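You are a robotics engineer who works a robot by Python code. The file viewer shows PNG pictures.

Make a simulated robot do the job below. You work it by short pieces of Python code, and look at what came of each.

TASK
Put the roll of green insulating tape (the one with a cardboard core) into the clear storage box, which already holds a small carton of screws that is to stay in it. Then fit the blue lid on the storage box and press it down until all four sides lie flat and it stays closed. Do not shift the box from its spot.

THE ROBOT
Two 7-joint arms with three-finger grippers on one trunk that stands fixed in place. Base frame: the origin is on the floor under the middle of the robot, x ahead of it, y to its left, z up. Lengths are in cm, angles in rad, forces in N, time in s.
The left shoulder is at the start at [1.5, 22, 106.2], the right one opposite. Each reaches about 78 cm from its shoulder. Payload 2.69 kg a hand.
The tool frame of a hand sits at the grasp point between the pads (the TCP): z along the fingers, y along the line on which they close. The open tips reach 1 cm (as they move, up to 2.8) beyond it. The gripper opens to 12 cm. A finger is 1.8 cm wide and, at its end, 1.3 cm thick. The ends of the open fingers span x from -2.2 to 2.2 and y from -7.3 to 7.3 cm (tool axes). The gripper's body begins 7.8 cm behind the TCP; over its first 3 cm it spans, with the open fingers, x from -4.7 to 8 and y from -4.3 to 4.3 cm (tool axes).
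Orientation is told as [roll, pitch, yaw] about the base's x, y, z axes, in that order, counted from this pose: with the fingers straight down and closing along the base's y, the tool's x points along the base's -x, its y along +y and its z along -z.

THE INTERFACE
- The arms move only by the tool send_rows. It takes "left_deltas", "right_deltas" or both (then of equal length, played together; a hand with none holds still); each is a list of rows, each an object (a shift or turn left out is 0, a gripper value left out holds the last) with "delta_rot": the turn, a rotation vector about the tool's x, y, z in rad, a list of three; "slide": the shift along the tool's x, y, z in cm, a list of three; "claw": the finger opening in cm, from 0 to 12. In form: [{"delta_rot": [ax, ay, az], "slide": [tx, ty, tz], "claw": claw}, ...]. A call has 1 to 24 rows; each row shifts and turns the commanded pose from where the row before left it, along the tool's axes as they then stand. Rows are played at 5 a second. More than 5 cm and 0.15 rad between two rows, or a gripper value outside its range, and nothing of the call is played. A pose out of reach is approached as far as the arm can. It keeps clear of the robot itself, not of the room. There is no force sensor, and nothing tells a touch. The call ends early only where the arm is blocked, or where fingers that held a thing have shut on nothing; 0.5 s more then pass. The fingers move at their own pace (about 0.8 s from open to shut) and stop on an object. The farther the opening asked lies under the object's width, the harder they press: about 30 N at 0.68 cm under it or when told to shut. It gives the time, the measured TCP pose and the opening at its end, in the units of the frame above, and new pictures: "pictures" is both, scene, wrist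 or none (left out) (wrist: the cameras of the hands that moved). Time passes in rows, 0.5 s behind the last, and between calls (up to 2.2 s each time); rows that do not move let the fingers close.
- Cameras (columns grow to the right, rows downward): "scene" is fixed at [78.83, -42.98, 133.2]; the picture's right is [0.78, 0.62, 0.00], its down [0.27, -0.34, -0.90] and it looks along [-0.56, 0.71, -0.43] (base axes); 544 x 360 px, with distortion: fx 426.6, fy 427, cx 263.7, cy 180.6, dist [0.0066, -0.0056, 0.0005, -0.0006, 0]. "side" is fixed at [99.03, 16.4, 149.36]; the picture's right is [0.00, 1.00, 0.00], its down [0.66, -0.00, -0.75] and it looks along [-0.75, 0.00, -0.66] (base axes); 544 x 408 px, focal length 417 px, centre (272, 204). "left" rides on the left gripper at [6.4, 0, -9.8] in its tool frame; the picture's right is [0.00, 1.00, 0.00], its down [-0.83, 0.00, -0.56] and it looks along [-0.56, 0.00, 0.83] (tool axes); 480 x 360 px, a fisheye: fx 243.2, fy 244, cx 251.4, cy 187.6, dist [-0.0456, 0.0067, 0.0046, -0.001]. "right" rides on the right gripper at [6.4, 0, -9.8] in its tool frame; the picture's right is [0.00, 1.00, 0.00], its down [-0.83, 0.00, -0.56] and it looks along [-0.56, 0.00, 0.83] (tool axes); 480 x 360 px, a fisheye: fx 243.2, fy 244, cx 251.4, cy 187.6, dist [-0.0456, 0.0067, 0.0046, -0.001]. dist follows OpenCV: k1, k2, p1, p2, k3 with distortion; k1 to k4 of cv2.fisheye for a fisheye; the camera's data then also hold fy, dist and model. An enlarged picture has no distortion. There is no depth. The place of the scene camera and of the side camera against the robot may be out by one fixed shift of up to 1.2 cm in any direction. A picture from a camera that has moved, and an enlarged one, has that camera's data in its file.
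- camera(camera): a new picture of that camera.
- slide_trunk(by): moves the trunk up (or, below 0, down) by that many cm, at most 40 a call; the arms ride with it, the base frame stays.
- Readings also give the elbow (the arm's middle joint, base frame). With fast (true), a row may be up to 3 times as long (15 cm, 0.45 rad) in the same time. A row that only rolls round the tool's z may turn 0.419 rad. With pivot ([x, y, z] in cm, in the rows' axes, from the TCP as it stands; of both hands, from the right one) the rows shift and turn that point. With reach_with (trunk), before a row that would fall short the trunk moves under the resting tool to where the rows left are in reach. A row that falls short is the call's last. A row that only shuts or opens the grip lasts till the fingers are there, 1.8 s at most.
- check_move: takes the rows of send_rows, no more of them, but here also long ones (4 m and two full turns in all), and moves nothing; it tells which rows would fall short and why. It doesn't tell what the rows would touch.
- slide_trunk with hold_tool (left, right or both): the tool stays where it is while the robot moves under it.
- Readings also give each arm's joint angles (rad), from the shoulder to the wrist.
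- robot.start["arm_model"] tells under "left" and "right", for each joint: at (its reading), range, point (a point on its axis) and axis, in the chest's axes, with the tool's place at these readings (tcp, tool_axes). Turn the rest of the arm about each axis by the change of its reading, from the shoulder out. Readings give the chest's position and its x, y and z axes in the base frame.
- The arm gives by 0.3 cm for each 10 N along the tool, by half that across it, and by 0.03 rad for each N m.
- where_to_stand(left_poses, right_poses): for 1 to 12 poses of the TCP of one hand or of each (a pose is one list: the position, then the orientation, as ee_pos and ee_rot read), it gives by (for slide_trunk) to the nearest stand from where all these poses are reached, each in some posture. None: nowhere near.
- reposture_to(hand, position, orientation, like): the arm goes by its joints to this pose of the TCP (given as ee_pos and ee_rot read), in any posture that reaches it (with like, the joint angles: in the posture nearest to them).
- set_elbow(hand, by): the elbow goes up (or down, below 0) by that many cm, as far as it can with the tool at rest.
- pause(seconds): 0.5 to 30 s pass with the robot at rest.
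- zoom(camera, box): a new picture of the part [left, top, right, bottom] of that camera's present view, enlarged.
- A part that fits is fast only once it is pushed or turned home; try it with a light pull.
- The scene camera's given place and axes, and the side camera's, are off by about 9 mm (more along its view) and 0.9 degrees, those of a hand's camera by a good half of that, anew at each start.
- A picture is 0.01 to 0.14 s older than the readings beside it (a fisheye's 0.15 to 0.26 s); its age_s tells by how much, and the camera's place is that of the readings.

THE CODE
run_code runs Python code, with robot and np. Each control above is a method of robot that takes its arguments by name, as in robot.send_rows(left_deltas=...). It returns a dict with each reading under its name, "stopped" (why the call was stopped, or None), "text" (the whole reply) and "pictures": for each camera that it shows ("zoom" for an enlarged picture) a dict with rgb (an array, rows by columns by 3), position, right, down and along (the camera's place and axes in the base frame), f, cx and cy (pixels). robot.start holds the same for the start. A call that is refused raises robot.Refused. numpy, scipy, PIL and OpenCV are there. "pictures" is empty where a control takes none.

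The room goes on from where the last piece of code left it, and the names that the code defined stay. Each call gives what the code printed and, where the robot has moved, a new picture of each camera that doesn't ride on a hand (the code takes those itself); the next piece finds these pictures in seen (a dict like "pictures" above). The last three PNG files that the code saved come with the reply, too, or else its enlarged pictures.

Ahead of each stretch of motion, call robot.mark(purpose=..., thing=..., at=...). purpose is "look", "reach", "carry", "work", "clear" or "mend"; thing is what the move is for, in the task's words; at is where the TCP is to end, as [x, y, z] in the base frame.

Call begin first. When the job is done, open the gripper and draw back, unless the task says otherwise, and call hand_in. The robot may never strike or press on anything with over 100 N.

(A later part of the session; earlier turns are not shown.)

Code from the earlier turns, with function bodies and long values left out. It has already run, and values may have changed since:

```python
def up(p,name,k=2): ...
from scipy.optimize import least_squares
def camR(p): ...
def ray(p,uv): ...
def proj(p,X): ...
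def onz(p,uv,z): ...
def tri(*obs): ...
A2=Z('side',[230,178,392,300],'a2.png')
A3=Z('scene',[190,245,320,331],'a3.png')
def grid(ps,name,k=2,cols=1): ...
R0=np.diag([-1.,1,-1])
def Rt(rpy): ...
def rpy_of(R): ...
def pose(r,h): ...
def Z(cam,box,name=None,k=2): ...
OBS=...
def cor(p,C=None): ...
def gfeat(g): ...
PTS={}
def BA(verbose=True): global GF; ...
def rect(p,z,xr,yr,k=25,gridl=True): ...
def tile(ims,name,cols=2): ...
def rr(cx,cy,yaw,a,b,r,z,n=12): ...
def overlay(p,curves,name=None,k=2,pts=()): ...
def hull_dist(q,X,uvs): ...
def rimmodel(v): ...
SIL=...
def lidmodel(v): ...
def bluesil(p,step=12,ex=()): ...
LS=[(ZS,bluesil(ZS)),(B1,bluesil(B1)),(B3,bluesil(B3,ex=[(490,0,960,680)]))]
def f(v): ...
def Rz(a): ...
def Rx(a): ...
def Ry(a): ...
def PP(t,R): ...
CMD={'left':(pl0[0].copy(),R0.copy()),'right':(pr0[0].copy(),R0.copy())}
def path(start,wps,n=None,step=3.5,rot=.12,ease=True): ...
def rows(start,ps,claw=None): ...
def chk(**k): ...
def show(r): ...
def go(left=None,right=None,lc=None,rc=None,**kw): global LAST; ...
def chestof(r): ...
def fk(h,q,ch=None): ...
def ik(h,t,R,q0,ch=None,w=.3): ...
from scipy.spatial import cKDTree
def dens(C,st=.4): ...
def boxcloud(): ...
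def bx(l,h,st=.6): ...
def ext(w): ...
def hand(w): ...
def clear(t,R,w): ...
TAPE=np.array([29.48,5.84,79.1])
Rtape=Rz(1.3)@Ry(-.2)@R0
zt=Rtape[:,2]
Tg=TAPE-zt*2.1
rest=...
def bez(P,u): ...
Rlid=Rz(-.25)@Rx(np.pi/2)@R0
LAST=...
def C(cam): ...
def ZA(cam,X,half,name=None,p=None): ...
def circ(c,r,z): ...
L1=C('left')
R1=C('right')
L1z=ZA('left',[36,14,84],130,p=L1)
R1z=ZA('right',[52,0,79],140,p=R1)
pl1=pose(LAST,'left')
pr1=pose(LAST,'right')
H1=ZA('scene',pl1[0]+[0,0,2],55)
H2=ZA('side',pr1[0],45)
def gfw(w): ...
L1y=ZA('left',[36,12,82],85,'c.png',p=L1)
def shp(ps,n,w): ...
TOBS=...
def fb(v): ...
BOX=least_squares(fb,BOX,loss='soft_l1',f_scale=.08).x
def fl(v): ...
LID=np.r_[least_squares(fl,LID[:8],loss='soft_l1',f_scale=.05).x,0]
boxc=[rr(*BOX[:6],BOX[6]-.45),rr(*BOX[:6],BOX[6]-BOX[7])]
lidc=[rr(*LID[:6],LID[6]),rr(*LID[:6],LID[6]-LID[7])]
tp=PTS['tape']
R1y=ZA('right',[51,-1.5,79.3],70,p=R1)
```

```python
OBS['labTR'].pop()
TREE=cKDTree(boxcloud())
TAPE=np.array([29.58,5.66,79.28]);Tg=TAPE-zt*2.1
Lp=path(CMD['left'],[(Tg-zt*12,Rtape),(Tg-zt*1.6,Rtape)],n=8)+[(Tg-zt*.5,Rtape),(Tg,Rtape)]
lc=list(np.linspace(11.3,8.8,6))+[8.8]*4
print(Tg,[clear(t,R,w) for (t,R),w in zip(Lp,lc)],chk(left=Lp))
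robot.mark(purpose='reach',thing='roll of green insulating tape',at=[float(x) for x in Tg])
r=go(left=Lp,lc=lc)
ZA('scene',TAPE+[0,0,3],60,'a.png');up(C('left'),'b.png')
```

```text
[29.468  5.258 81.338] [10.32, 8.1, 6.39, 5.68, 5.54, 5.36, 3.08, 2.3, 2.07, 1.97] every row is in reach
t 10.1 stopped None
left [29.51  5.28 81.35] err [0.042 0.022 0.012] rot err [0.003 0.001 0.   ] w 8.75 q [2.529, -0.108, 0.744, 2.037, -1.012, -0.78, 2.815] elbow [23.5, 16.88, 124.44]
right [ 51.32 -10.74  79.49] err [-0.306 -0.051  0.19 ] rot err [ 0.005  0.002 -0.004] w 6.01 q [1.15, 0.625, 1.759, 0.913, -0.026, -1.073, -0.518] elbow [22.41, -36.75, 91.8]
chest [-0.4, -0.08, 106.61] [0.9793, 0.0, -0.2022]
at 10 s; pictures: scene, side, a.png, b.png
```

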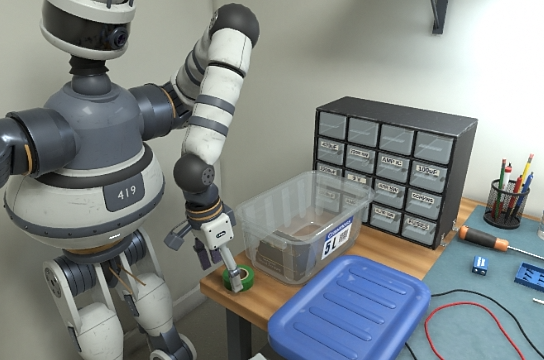

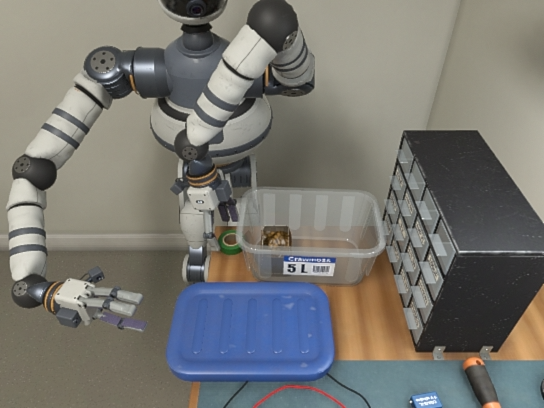

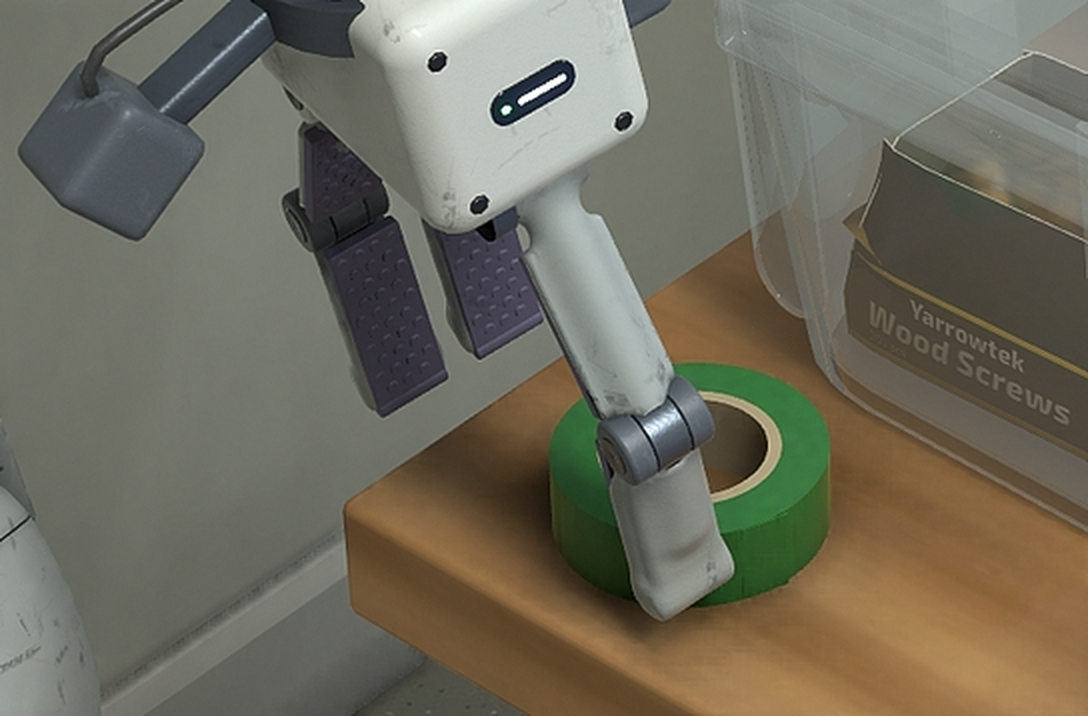

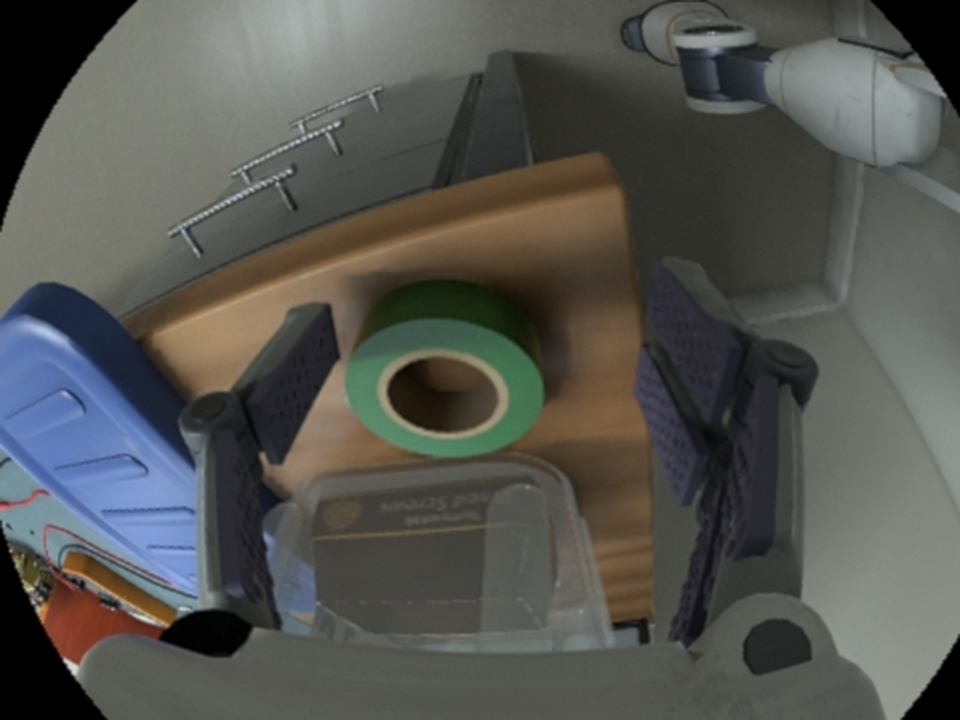

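```python
A3b=Z('scene',[190,245,320,331]);B2b=Z('side',[195,205,275,265]);L2=C('left');L2z=ZA('left',TAPE+[1,1,0],100,p=L2)
cv=[circ(tp,3.1,tp[2]),circ(tp,3.1,tp[2]-1.9)]+boxc+lidc
pl2=pose(LAST,'left');fp=[pl2[0]+pl2[1]@v for v in gfw(8.75).values()]
overlay(A3b,cv,'a.png',pts=fp+[PTS['tcorner']]);overlay(B2b,cv,'b.png',pts=fp);overlay(L2z,cv,'c.png',pts=fp+[PTS['tcorner']])
print(LAST['text'])
```

```text
t: 10.1
left_ee_pos: [29.51, 5.28, 81.35]
left_ee_rot: [0.002, -0.203, 1.3]
left_grip_width: 8.75
left_joint angles: [2.529, -0.108, 0.744, 2.037, -1.012, -0.78, 2.815]
left_elbow: [23.5, 16.88, 124.44]
right_ee_pos: [51.32, -10.74, 79.49]
right_ee_rot: [1.575, 0.003, -0.254]
right_grip_width: 6.01
right_joint angles: [1.15, 0.625, 1.759, 0.913, -0.026, -1.073, -0.518]
right_elbow: [22.41, -36.75, 91.8]
left joints allow a turn about the tool's z of: [5.934, -0.698]
trunk travel left (down, up): [-42.3, 1.5]
chest position: [-0.4, -0.08, 106.61]
chest axes: [[0.9793, 0.0, -0.2022], [0.0, 1.0, 0.0], [0.2022, 0.0, 0.9793]]
at 10 s; pictures: a.png, b.png, c.png
```

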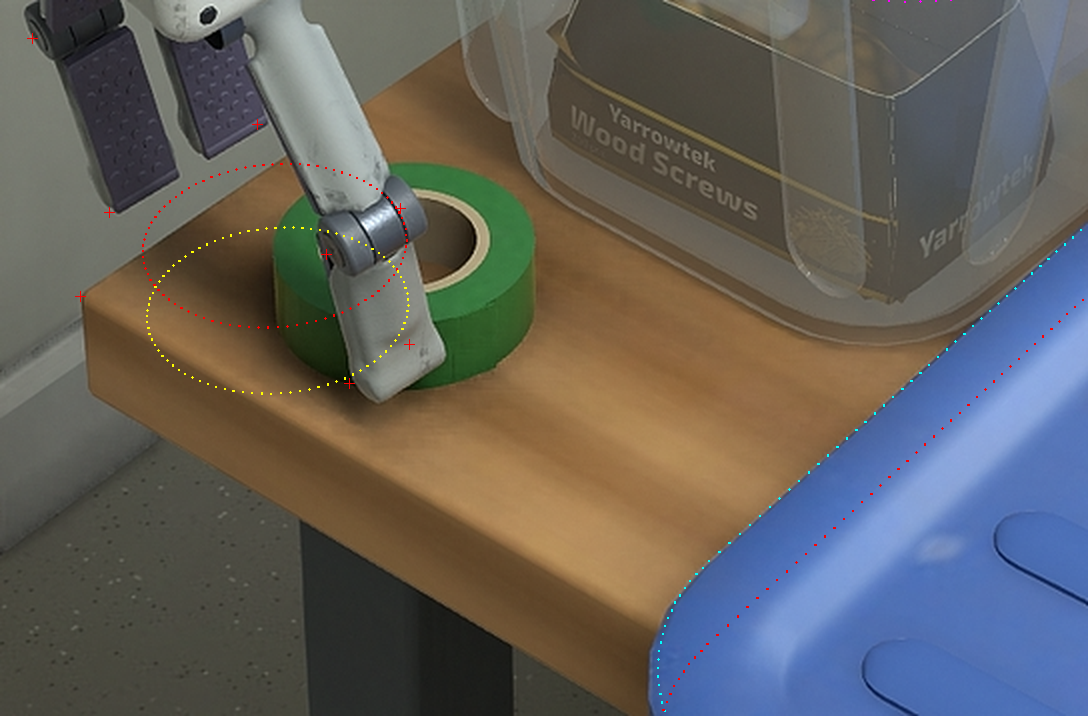

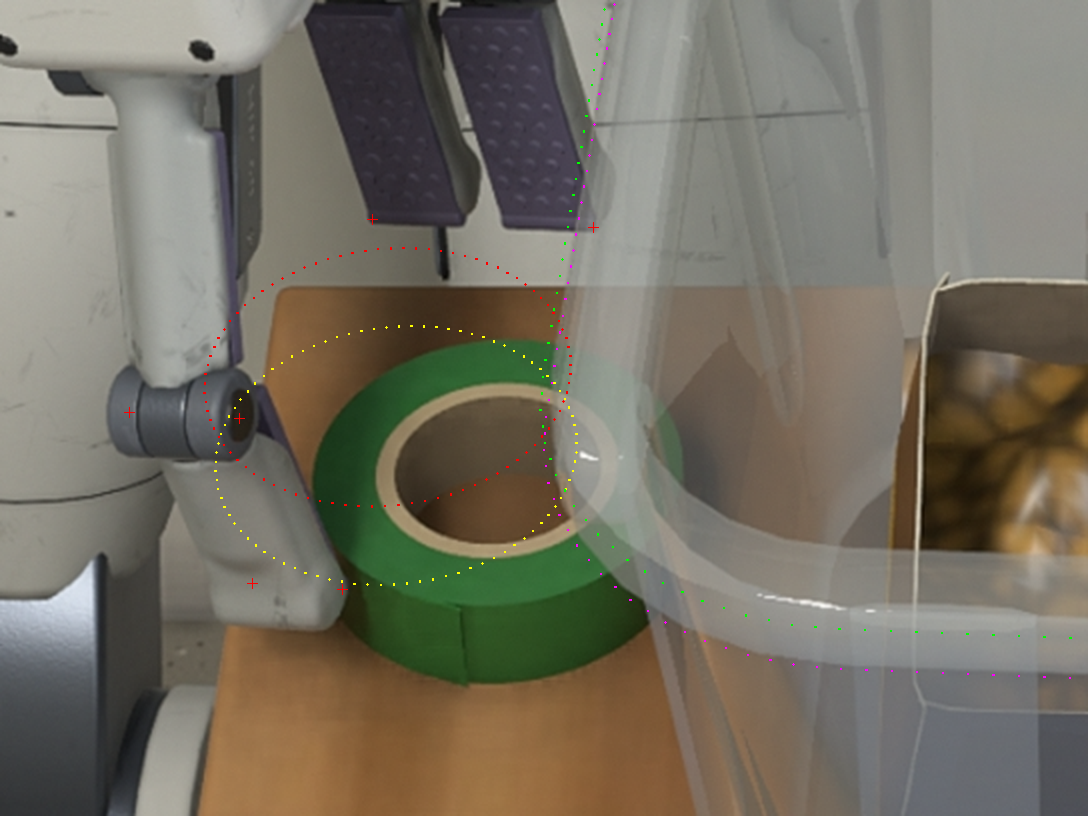

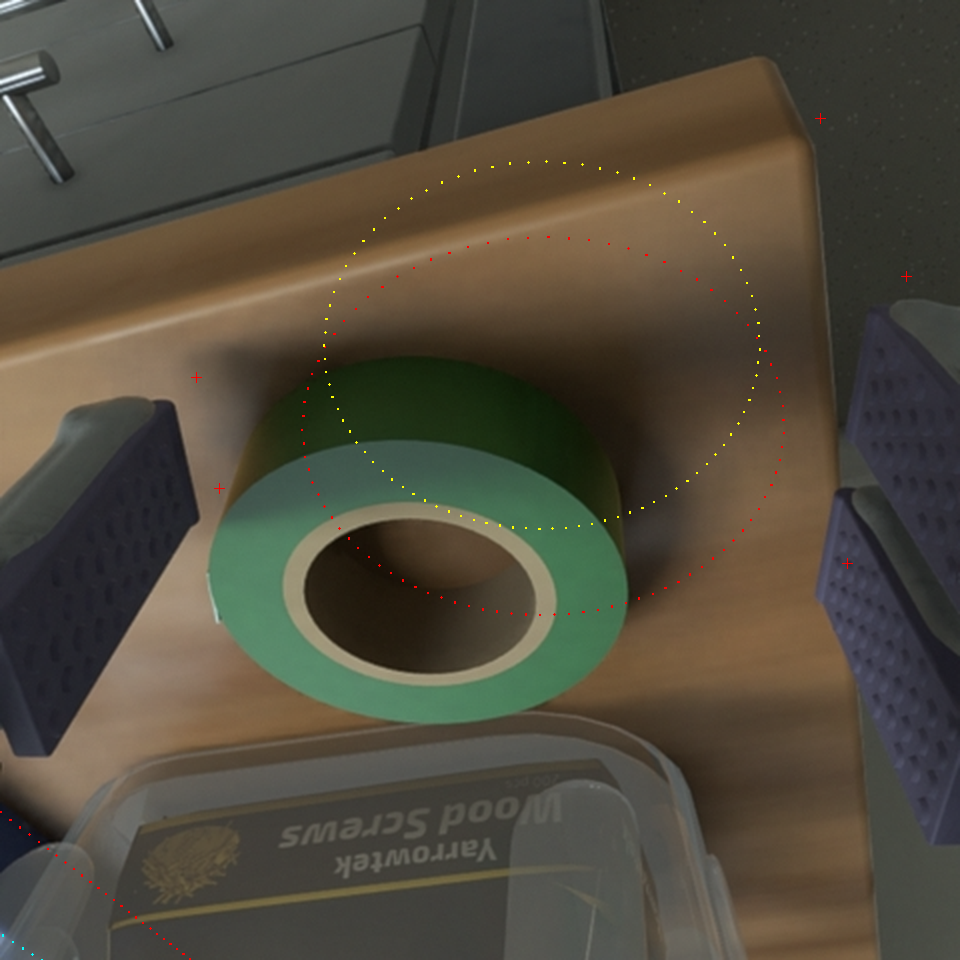

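```python
OBS['tape2']=[(B2b,(497,469)),(L2z,(420,597))]
OBS['tcorner'].append((L2z,(808,142)))
TOBS+=[(n,shp(pl2,n,8.75),p,uv) for n,p,uv in (('T1b',L2z,(167,406)),('T1',L2z,(193,519)),('T3',L2z,(879,314)),('T2',L2z,(823,596)),('T3',B2b,(372,219)),('K1',B2b,(240,418)),('K1b',A3b,(333,250)),('K2b',A3b,(38,33)),('T3',A3b,(116,208)))]
pr1=pose(LAST,'right')
TOBS+=[(n,shp(pr1,n,6),R1z,uv) for n,uv in (('T1b',(402,595)),('T1',(410,648)),('T3',(638,551)),('T2',(615,682)))]
BA()
BOX=least_squares(fb,BOX,loss='soft_l1',f_scale=.08).x;print('box',BOX,np.std(fb(BOX)))
LID=np.r_[least_squares(fl,LID[:8],loss='soft_l1',f_scale=.05).x,0];print('lid',LID)
TREE=cKDTree(boxcloud())
print(onz(cor(B2b),(248.5,234.5),PTS['tape'][2]),onz(cor(L2z),(210,298.5),PTS['tape'][2]))
TAPE=np.r_[PTS['tape2'][:2],79.35]
for yw in(1.3,1.4,1.5):
  for tl in (.3,.34,.38):
    R=Rz(yw)@Ry(-tl)@R0;t=TAPE-R[:,2]*2.2
    R2=Rz(1.52)@Ry(-tl)@R0;t2=np.array([36.8,29.,79.5])-R2[:,2]*2.2
    print(yw,tl,[clear(t-R[:,2]*d,R,8.8) for d in(0,4,8,12,16)],[clear(t2+[0,0,d],R2,7.6) for d in(0,4,8,12,16)],(hand(6.2)@R.T+t)[:,2].min(),ik('left',t,R,np.array(LAST['left_joint angles']))[0])
```

```text
scene [0.287 0.819 0.579] [ 0.419 -0.439 -0.251]
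side [0.355 0.145 1.466] [-0.049 -0.038 -0.03 ]
left [ 0.451 -0.117  0.183] [-0.287 -0.109 -0.234]
right [-0.402  0.037 -0.72 ] [-0.674  0.057 -0.117]
[ 0.976  7.308 -4.094  0.829  6.109  0.894]
tape [29.445  5.592 79.704]
tcorner [25.257  3.102 77.63 ]
labTL [44.412 19.096 88.314]
labTR [44.937 29.042 88.374]
labBR [44.225 29.044 82.029]
labBL [43.674 19.103 82.035]
cBL [31.315 15.126 83.661]
cBR [31.327 20.461 83.534]
cFR [40.579 20.212 83.796]
cFL [40.544 14.926 83.78 ]
sp1 [47.579  6.777 79.87 ]
sp2 [62.294 22.258 80.521]
sp3 [56.423 23.705 80.164]
sp4 [50.529 24.72  79.981]
sp5 [49.87  20.232 79.98 ]
sp6 [58.478  9.709 80.08 ]
tape2 [31.653  7.6   79.607]
rms 0.07553123634210578 [('tape', 'left', np.float64(0.13)), ('tcorner', 'right', np.float64(0.16)), ('labBL', 'left', np.float64(0.18)), ('cBR', 'right', np.float64(0.11)), ('cFR', 'left', np.float64(0.12)), ('sp1', 'left', np.float64(0.12)), ('sp3', 'left', np.float64(0.12)), ('K1', 'side', np.float64(0.1)), ('K2', 'side', np.float64(0.1)), ('K2', 'scene', np.float64(0.11)), ('K2', 'side', np.float64(0.11)), ('T1', 'side', np.float64(0.1)), ('T2', 'side', np.float64(0.12)), ('T2', 'scene', np.float64(0.13)), ('T3', 'scene', np.float64(0.13)), ('T3', 'side', np.float64(0.12)), ('K2b', 'scene', np.float64(0.1)), ('K1b', 'scene', np.float64(0.11)), ('T3', 'scene', np.float64(0.12)), ('T2', 'right', np.float64(0.13))]
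box [36.402 24.486 -0.054  9.474 14.595  4.5   91.119  1.286] 0.10847045819151908
lid [54.202 13.006 -0.002  9.867 14.912  4.987 80.261  2.154  0.   ]
[31.71   7.637 79.704] [31.619  7.456 79.704]
1.3 0.3 [0.62, 3.0, 3.09, 3.77, 6.45] [1.43, 1.87, 1.92, 2.72, 4.63] 78.26544141268381 [ 2.52  -0.142  0.701  1.981 -1.018 -0.849  2.785]
1.3 0.34 [1.04, 3.35, 3.45, 4.23, 6.87] [1.41, 1.85, 1.91, 2.72, 4.57] 78.18763551787065 [ 2.519 -0.179  0.704  1.963 -1.01  -0.876  2.799]
1.3 0.38 [1.47, 3.71, 3.79, 4.7, 7.3] [1.39, 1.83, 1.92, 2.72, 4.51] 78.111689158271 [ 2.518 -0.215  0.706  1.945 -1.002 -0.904  2.811]
1.4 0.3 [0.84, 3.38, 3.48, 4.16, 6.74] [1.43, 1.87, 1.92, 2.72, 4.63] 78.26544141268381 [ 2.509 -0.143  0.695  1.951 -0.972 -0.869  2.832]
1.4 0.34 [1.27, 3.73, 3.83, 4.62, 7.17] [1.41, 1.85, 1.91, 2.72, 4.57] 78.18763551787065 [ 2.506 -0.178  0.698  1.93  -0.963 -0.9    2.841]
1.4 0.38 [1.7, 4.07, 4.16, 5.09, 7.61] [1.39, 1.83, 1.92, 2.72, 4.51] 78.111689158271 [ 2.502 -0.213  0.7    1.907 -0.953 -0.931  2.85 ]
1.5 0.3 [0.98, 3.69, 3.86, 4.54, 7.02] [1.43, 1.87, 1.92, 2.72, 4.63] 78.26544141268381 [ 2.499 -0.142  0.689  1.922 -0.928 -0.888  2.88 ]
1.5 0.34 [1.41, 4.06, 4.19, 4.99, 7.44] [1.41, 1.85, 1.91, 2.72, 4.57] 78.18763551787065 [ 2.493 -0.176  0.691  1.897 -0.917 -0.922  2.885]
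1.5 0.38 [1.85, 4.43, 4.52, 5.44, 7.88] [1.39, 1.83, 1.92, 2.72, 4.51] 78.111689158271 [ 2.487 -0.21   0.692  1.871 -0.906 -0.957  2.89 ]
at 10 s; pictures: none, as the robot has not moved
```

```python
TAPE=np.array([31.65,7.56,79.25]);Rg=Rz(1.4)@Ry(-.34)@R0;zg=Rg[:,2];Tg2=TAPE-zg*2.2
Rput=Rz(1.52)@Ry(-.34)@R0;Tput=np.array([36.7,29.,79.25])-Rput[:,2]*2.2
Lp=path(CMD['left'],[(CMD['left'][0]+[1.2,.35,0],Rz(1.35)@Ry(-.27)@R0),(Tg2,Rg)],n=4)
tx=chk(left=Lp+[(Tg2-zg*17,Rg),(Tput+[0,0,15.5],Rput),(Tput,Rput),(Tput+[0,0,22],Rput)])
print(tx,[clear(t,R,8.8) for t,R in Lp])
if 'every' in tx:
    robot.mark(purpose='reach',thing='roll of green insulating tape',at=[float(x) for x in Tg2])
    r=go(left=Lp)
    L3=C('left');overlay(L3,[circ(TAPE,3.1,79.7)],'a.png');ZA('side',TAPE+[0,0,6],60,'b.png')
```

```text
every row is in reach [1.99, 1.97, 1.6, 1.32]
t 11.4 stopped None
left [31.62  6.94 81.33] err [0.095 0.103 0.006] rot err [-0.001 -0.001  0.001] w 8.75 q [2.505, -0.175, 0.707, 1.925, -0.97, -0.911, 2.848] elbow [24.37, 15.26, 123.08]
right [ 51.34 -10.75  79.38] err [-0.286 -0.061  0.08 ] rot err [ 0.005  0.002 -0.004] w 6.01 q [1.154, 0.63, 1.759, 0.923, -0.028, -1.068, -0.518] elbow [22.22, -36.7, 91.63]
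chest [-0.37, 0.05, 106.48] [0.9785, 0.0, -0.2061]
at 11 s; pictures: scene, side, a.png, b.png
```

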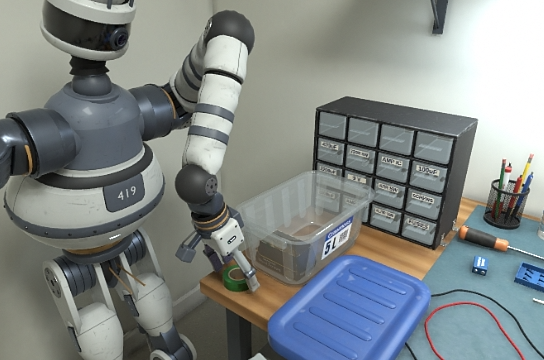

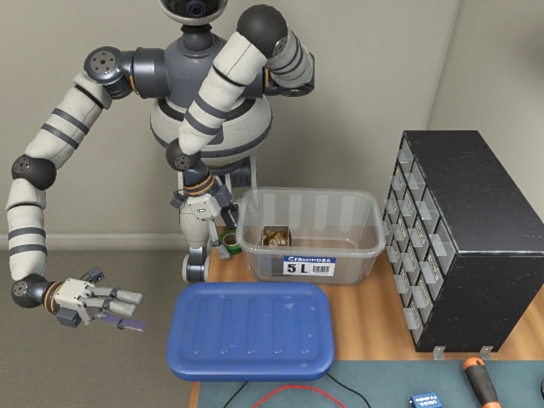

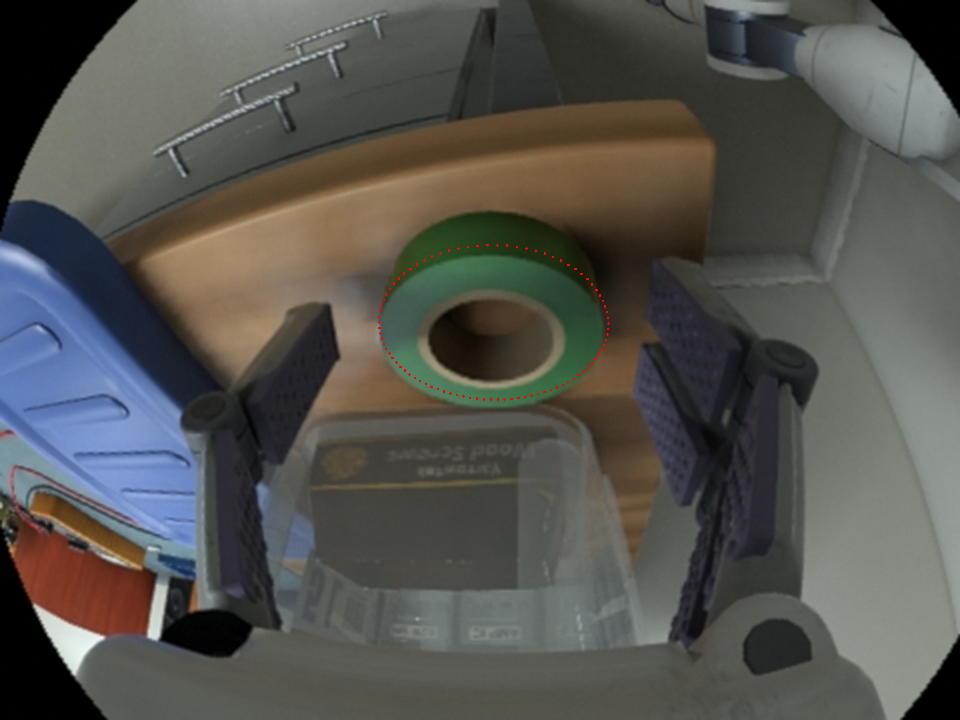

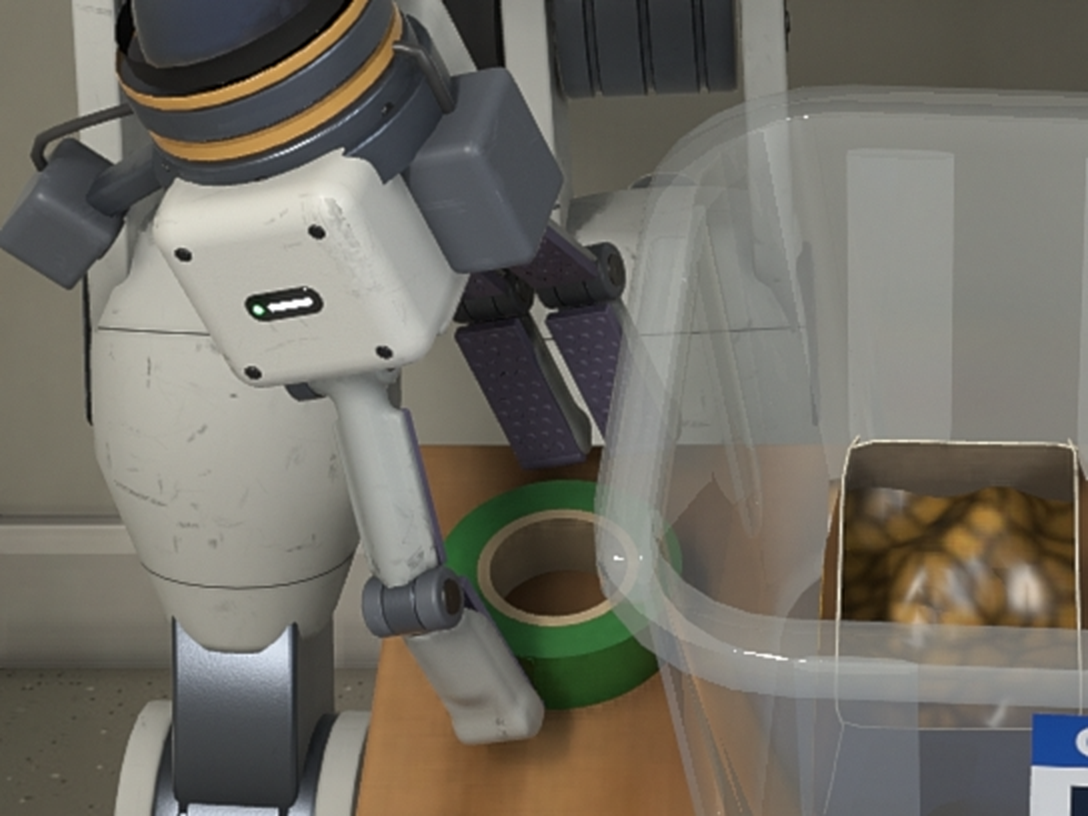

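```python
r=go(left=[CMD['left']],lc=5.2)
ZA('scene',TAPE+[0,0,2],45,'a.png')
if 5.6<r['left_grip_width']<6.5:
    robot.mark(purpose='carry',thing='roll of green insulating tape',at=[float(x) for x in Tput+[0,0,.4]])
    Lp=path(CMD['left'],[(Tg2-zg*11,Rg),(Tg2-zg*11+[.6,1.5,5.5],Rg),([33.5,13,98.6],Rz(1.45)@Ry(-.34)@R0),(Tput+[0,-1.5,16],Rput),(Tput+[0,0,11],Rput)],n=16)
    def tclear(t,R): 
        c=t+R[:,2]*2.2;return round(float(TREE.query(np.vstack([circ(c,3.1,c[2]+.5),circ(c,3.1,c[2]-1.45)]))[0].min()),1)
    tx=chk(left=Lp);print(tx,[clear(t,R,6.2) for t,R in Lp],[tclear(t,R) for t,R in Lp])
    if 'every' in tx:
        r=go(left=Lp)
        up(C('left'),'b.png');ZA('scene',CMD['left'][0]+[0,0,-3],80,'c.png')
```

```text
t 12.3 stopped None
left [31.63  6.95 81.33] err [0.105 0.113 0.006] rot err [ 0.002 -0.002  0.   ] w 6.13 q [2.505, -0.175, 0.707, 1.925, -0.97, -0.911, 2.848] elbow [24.37, 15.26, 123.08]
right [ 51.33 -10.74  79.36] err [-0.296 -0.051  0.06 ] rot err [ 0.005  0.002 -0.004] w 6.01 q [1.154, 0.63, 1.759, 0.923, -0.028, -1.07, -0.518] elbow [22.43, -37.05, 91.78]
chest [-0.37, 0.05, 106.48] [0.9785, 0.0, -0.2062]
every row is in reach [2.6, 4.47, 4.4, 3.91, 3.91, 4.88, 4.84, 4.22, 4.25, 4.6, 4.79, 4.94, 4.94, 4.52, 3.51, 2.97] [2.7, 3.8, 3.9, 3.1, 2.7, 3.0, 3.3, 3.8, 4.0, 4.7, 5.5, 5.7, 5.7, 5.3, 4.8, 4.8]
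t 16.0 stopped None
left [36.57 28.34 92.18] err [-0.093  0.073 -0.144] rot err [-0.001 -0.001 -0.   ] w 6.13 q [2.758, 0.543, 0.503, 1.984, -1.143, -1.237, 2.41] elbow [17.78, 36.05, 126.06]
right [ 51.35 -10.76  79.38] err [-0.276 -0.071  0.08 ] rot err [ 0.005  0.002 -0.004] w 6.01 q [1.152, 0.628, 1.759, 0.92, -0.028, -1.072, -0.518] elbow [22.51, -36.95, 91.53]
chest [-0.4, 0.05, 106.52] [0.9789, 0.0, -0.2042]
at 16 s; pictures: scene, side, a.png, b.png, c.png
```

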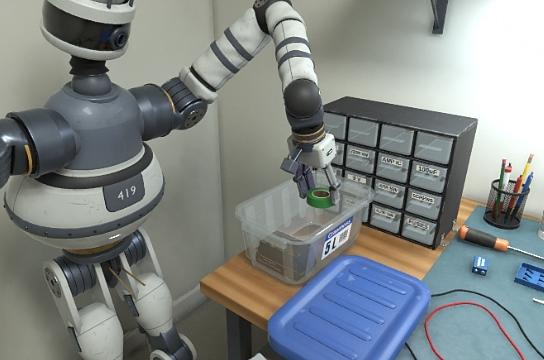

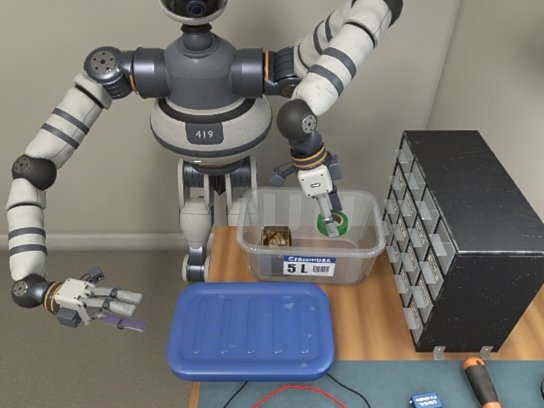

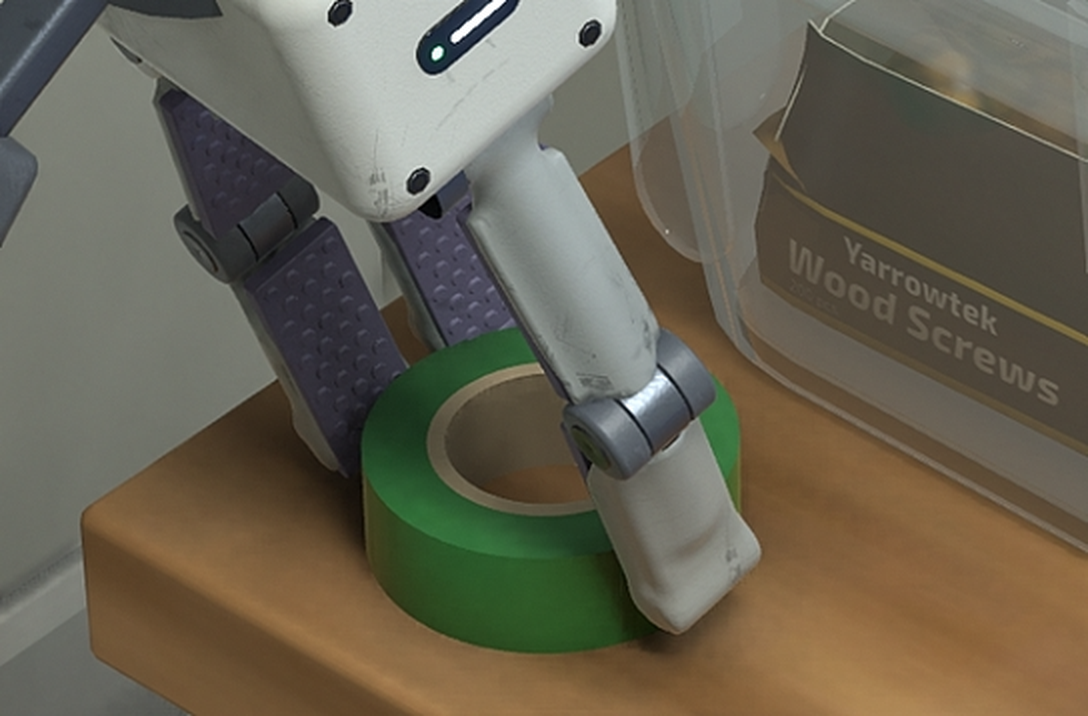

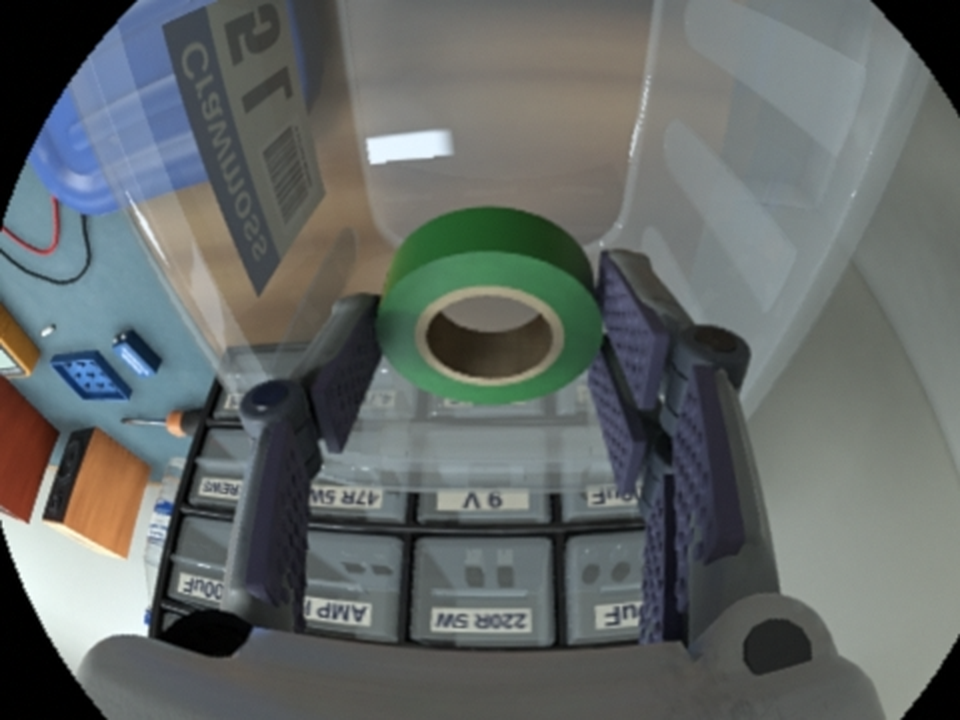

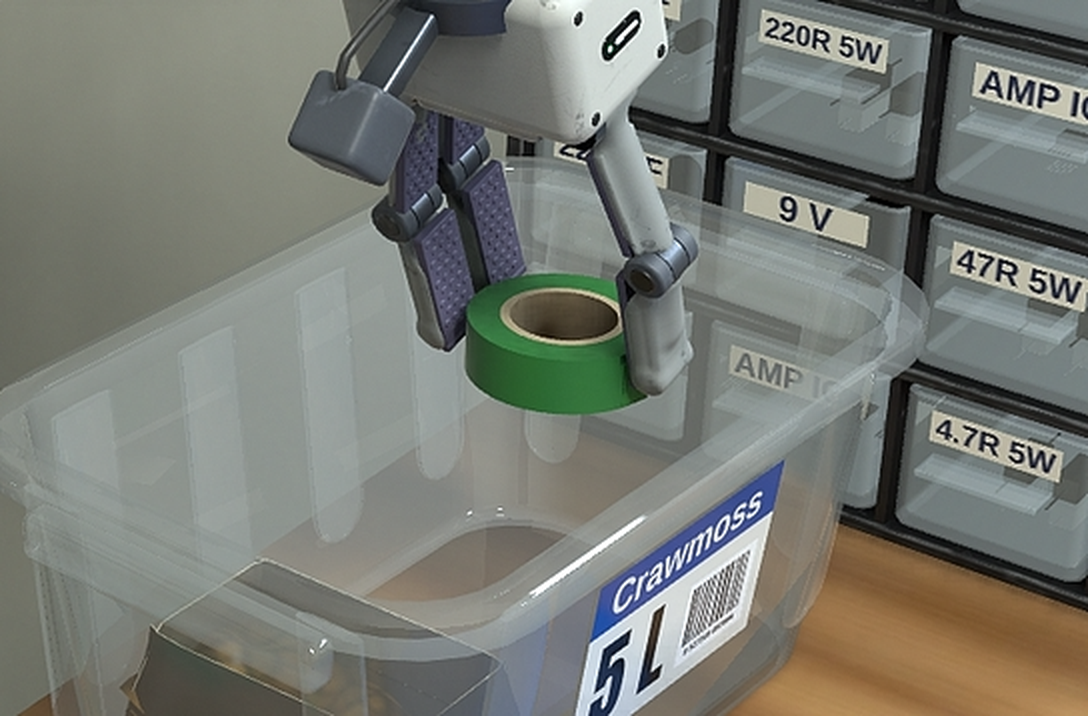

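```python
print('carton foot',tri((cor(A3),(445,152.5)),(cor(A2),(101,328))))
Tp=Tput+[0,0,.4]
Lp=path(CMD['left'],[(Tp+[0,0,1.5],Rput)],n=4)+[(Tp+[0,0,.45],Rput),(Tp,Rput)]
r=go(left=Lp)
La=C('left');up(La,'a.png');ZA('side',Tp,55,'b.png')
```

```text
carton foot (array([41.216, 14.257, 78.43 ]), [0.03, 0.03])
t 17.5 stopped None
left [36.59 28.3  81.77] err [-0.073  0.033  0.046] rot err [-0.001 -0.001 -0.   ] w 6.13 q [2.491, 0.475, 0.428, 1.998, -1.353, -1.0, 2.611] elbow [22.8, 34.07, 121.71]
right [ 51.33 -10.73  79.37] err [-0.296 -0.041  0.07 ] rot err [ 0.005  0.002 -0.004] w 6.01 q [1.145, 0.618, 1.758, 0.901, -0.026, -1.08, -0.52] elbow [22.32, -36.73, 92.03]
chest [-0.63, 0.03, 106.53] [0.9804, 0.0, -0.1968]
at 17 s; pictures: scene, side, a.png, b.png
```

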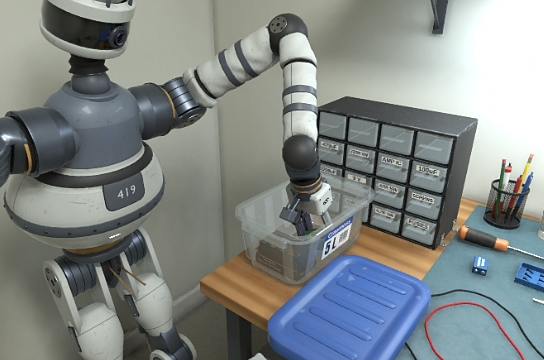

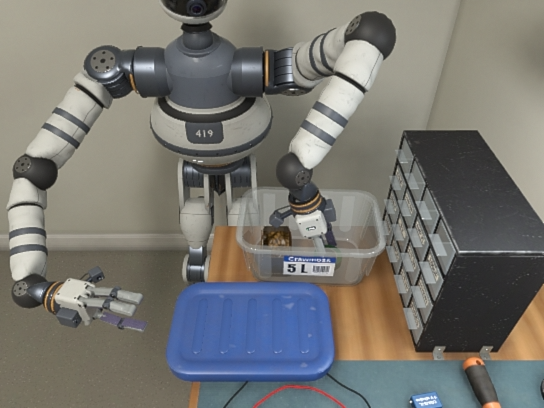

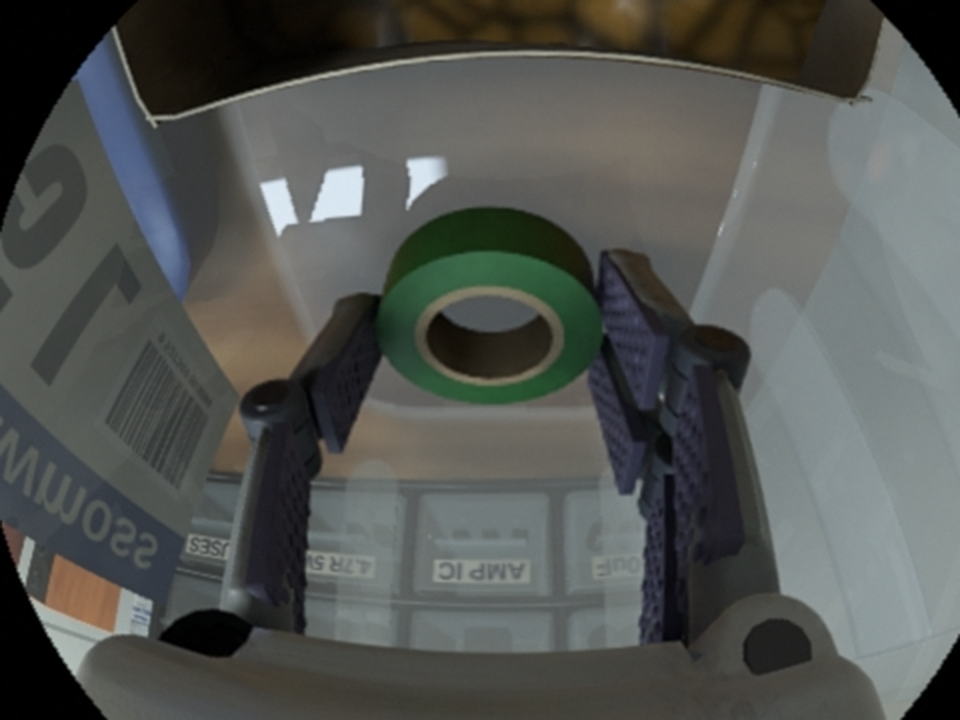

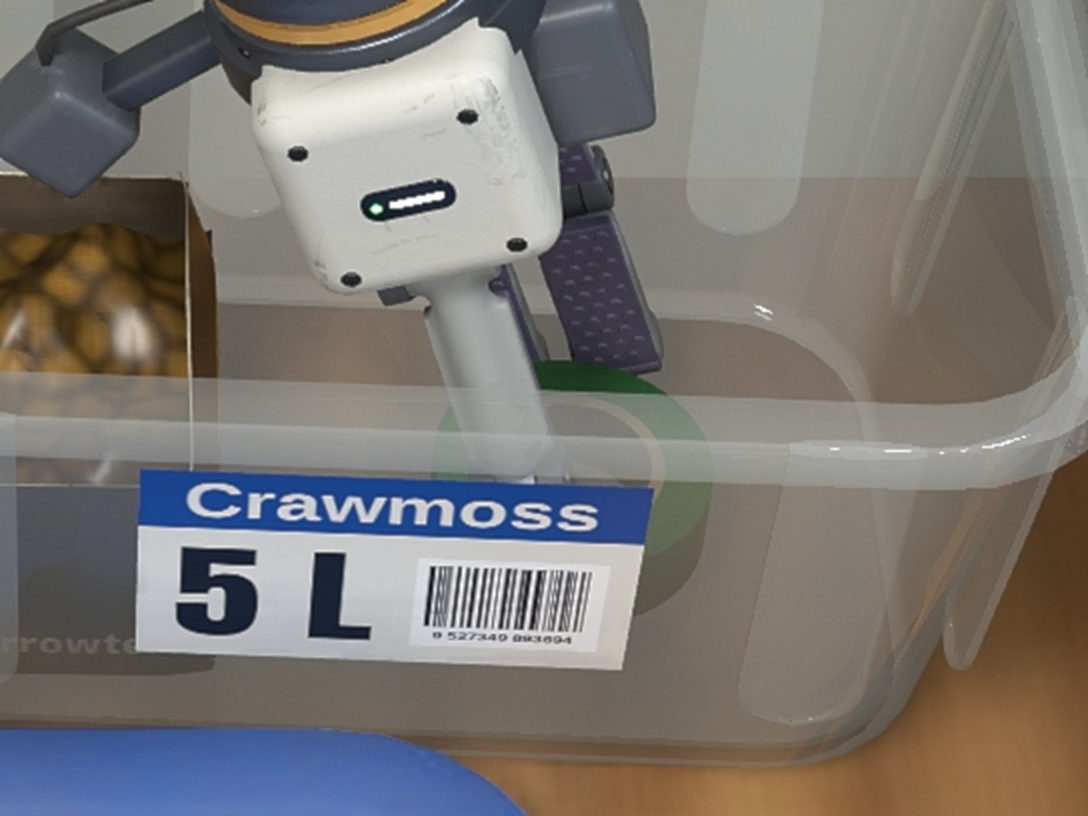

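```python
Rpress=Rz(1.52)@R0;Tpark=np.array([36.4,25.5,106.])
robot.mark(purpose='clear',thing='roll of green insulating tape',at=[float(x) for x in Tpark])
Lp=[CMD['left']]+path(CMD['left'],[(Tp+[0,-.5,12],Rput),(Tpark,Rpress)],n=9)
lc=[7.8]*5+[7,6,5,4,4]
print(chk(left=Lp),[clear(t,R,w) for (t,R),w in zip(Lp,lc)])
r=go(left=Lp,lc=lc)
boxc=[rr(*BOX[:6],BOX[6]-.45),rr(*BOX[:6],BOX[6]-BOX[7])];lidc=[rr(*LID[:6],LID[6]),rr(*LID[:6],LID[6]-LID[7])]
A2c=Z('side',[230,178,392,300]);overlay(A2c,boxc,'a.png',pts=[PTS[k] for k in('labTL','labTR','labBR','labBL')])
B1c=Z('side',[160,270,340,405]);overlay(B1c,lidc,'b.png')
overlay(C('left'),boxc+lidc,'c.png')
```

```text
every row is in reach [1.42, 1.64, 1.91, 1.91, 2.53, 3.59, 5.86, 8.65, 11.64, 12.93]
t 20.4 stopped None
left [ 36.38  25.62 105.88] err [-0.02  0.12 -0.12] rot err [ 0.001 -0.003 -0.001] w 4.0 q [2.803, 0.782, 0.899, 1.695, -0.901, -1.646, 2.211] elbow [14.48, 40.9, 124.11]
right [ 51.34 -10.74  79.35] err [-0.286 -0.051  0.05 ] rot err [ 0.005  0.002 -0.004] w 6.01 q [1.148, 0.623, 1.759, 0.911, -0.026, -1.075, -0.52] elbow [22.12, -36.86, 91.55]
chest [-0.48, 0.01, 106.49] [0.9794, 0.0, -0.2018]
at 20 s; pictures: scene, side, a.png, b.png, c.png
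```

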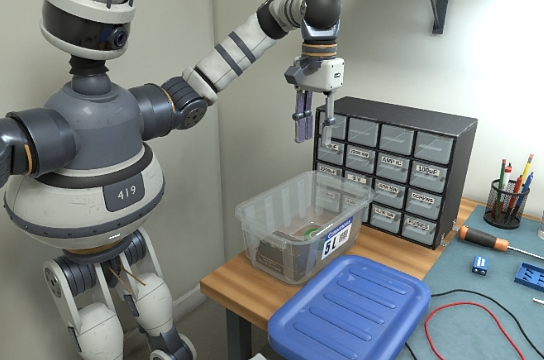

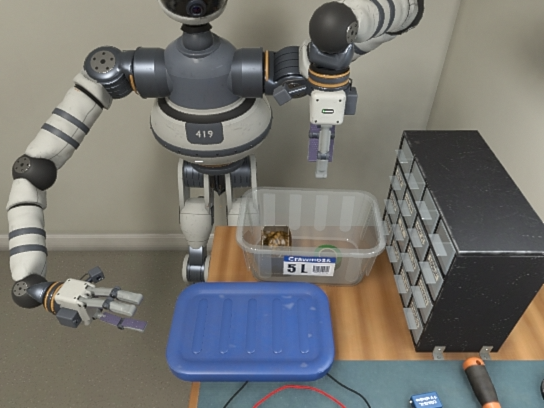

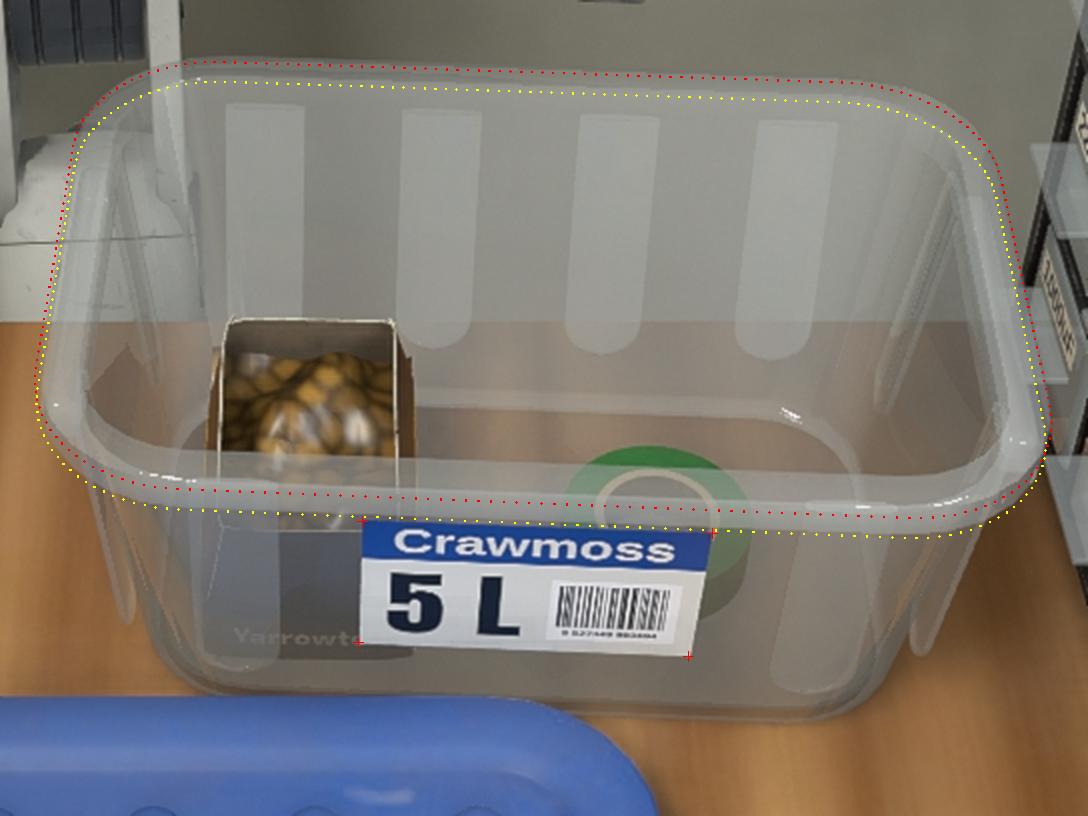

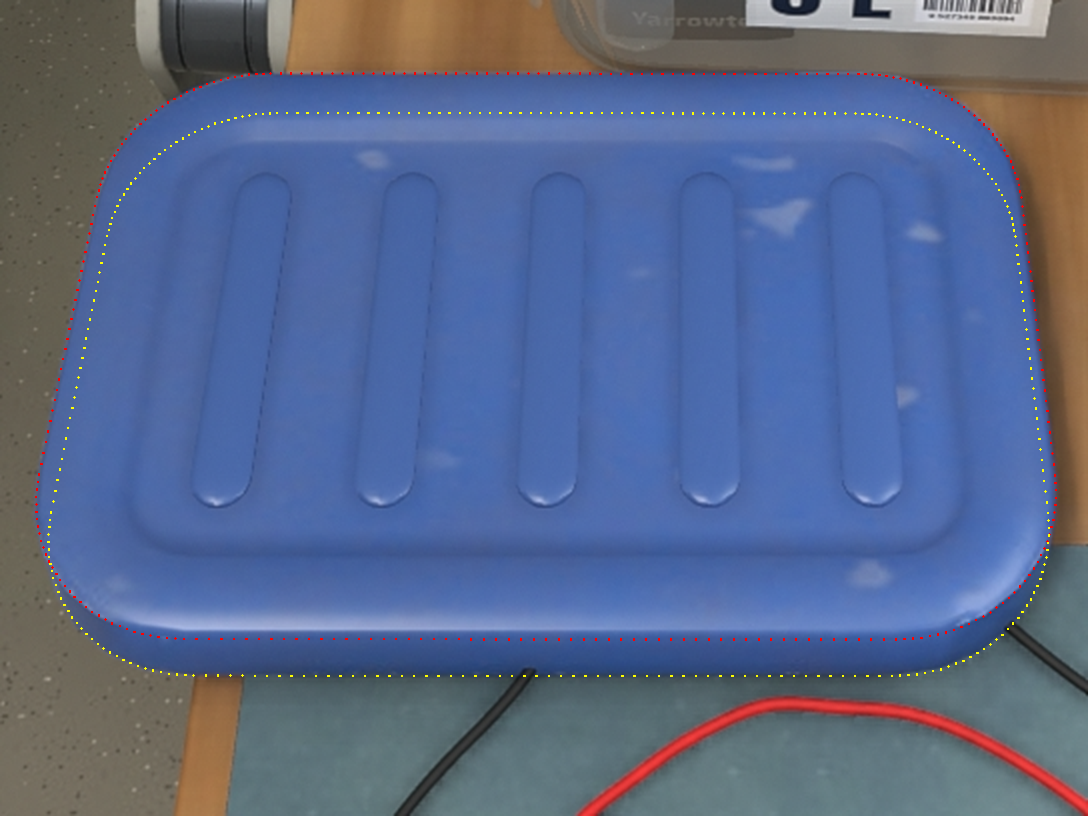

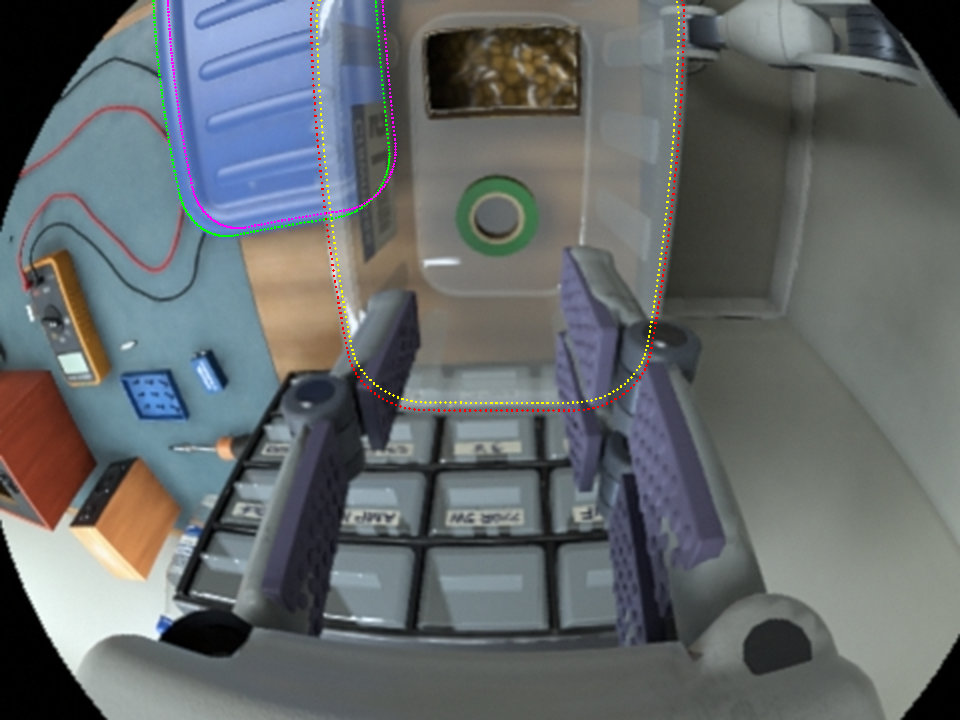

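```python
Tl=np.array([54.33,-1.4,79.17])-np.array([-.29,-.05,.05])
Rp=path(CMD['right'],[(Tl,Rlid)],n=5)
print(chk(right=Rp+[(Tl+[.6,-.5,3],Rlid),(Tl+[3.5,-1.5,8],Rlid),(Tl+[3.5,-1.5,16],Rlid)]))
robot.mark(purpose='reach',thing='blue lid',at=[54.33,-1.4,79.17])
r=go(right=Rp,rc=5.5)
R2=C('right');overlay(R2,lidc,'a.png');overlay(Z('side',[120,250,340,408]),lidc,'b.png')
```

```text
every row is in reach
t 21.9 stopped None
left [ 36.39  25.64 105.84] err [-0.01  0.14 -0.16] rot err [ 0.003 -0.001 -0.001] w 4.0 q [2.801, 0.782, 0.897, 1.693, -0.901, -1.646, 2.211] elbow [14.76, 41.35, 124.24]
right [54.48 -1.4  79.29] err [-0.14 -0.05  0.17] rot err [ 0.005  0.002 -0.002] w 5.48 q [1.208, 0.339, 1.724, 0.682, -0.017, -1.014, -0.52] elbow [25.8, -29.1, 91.24]
chest [-0.49, 0.01, 106.49] [0.9795, 0.0, -0.2016]
at 22 s; pictures: scene, side, a.png, b.png
```

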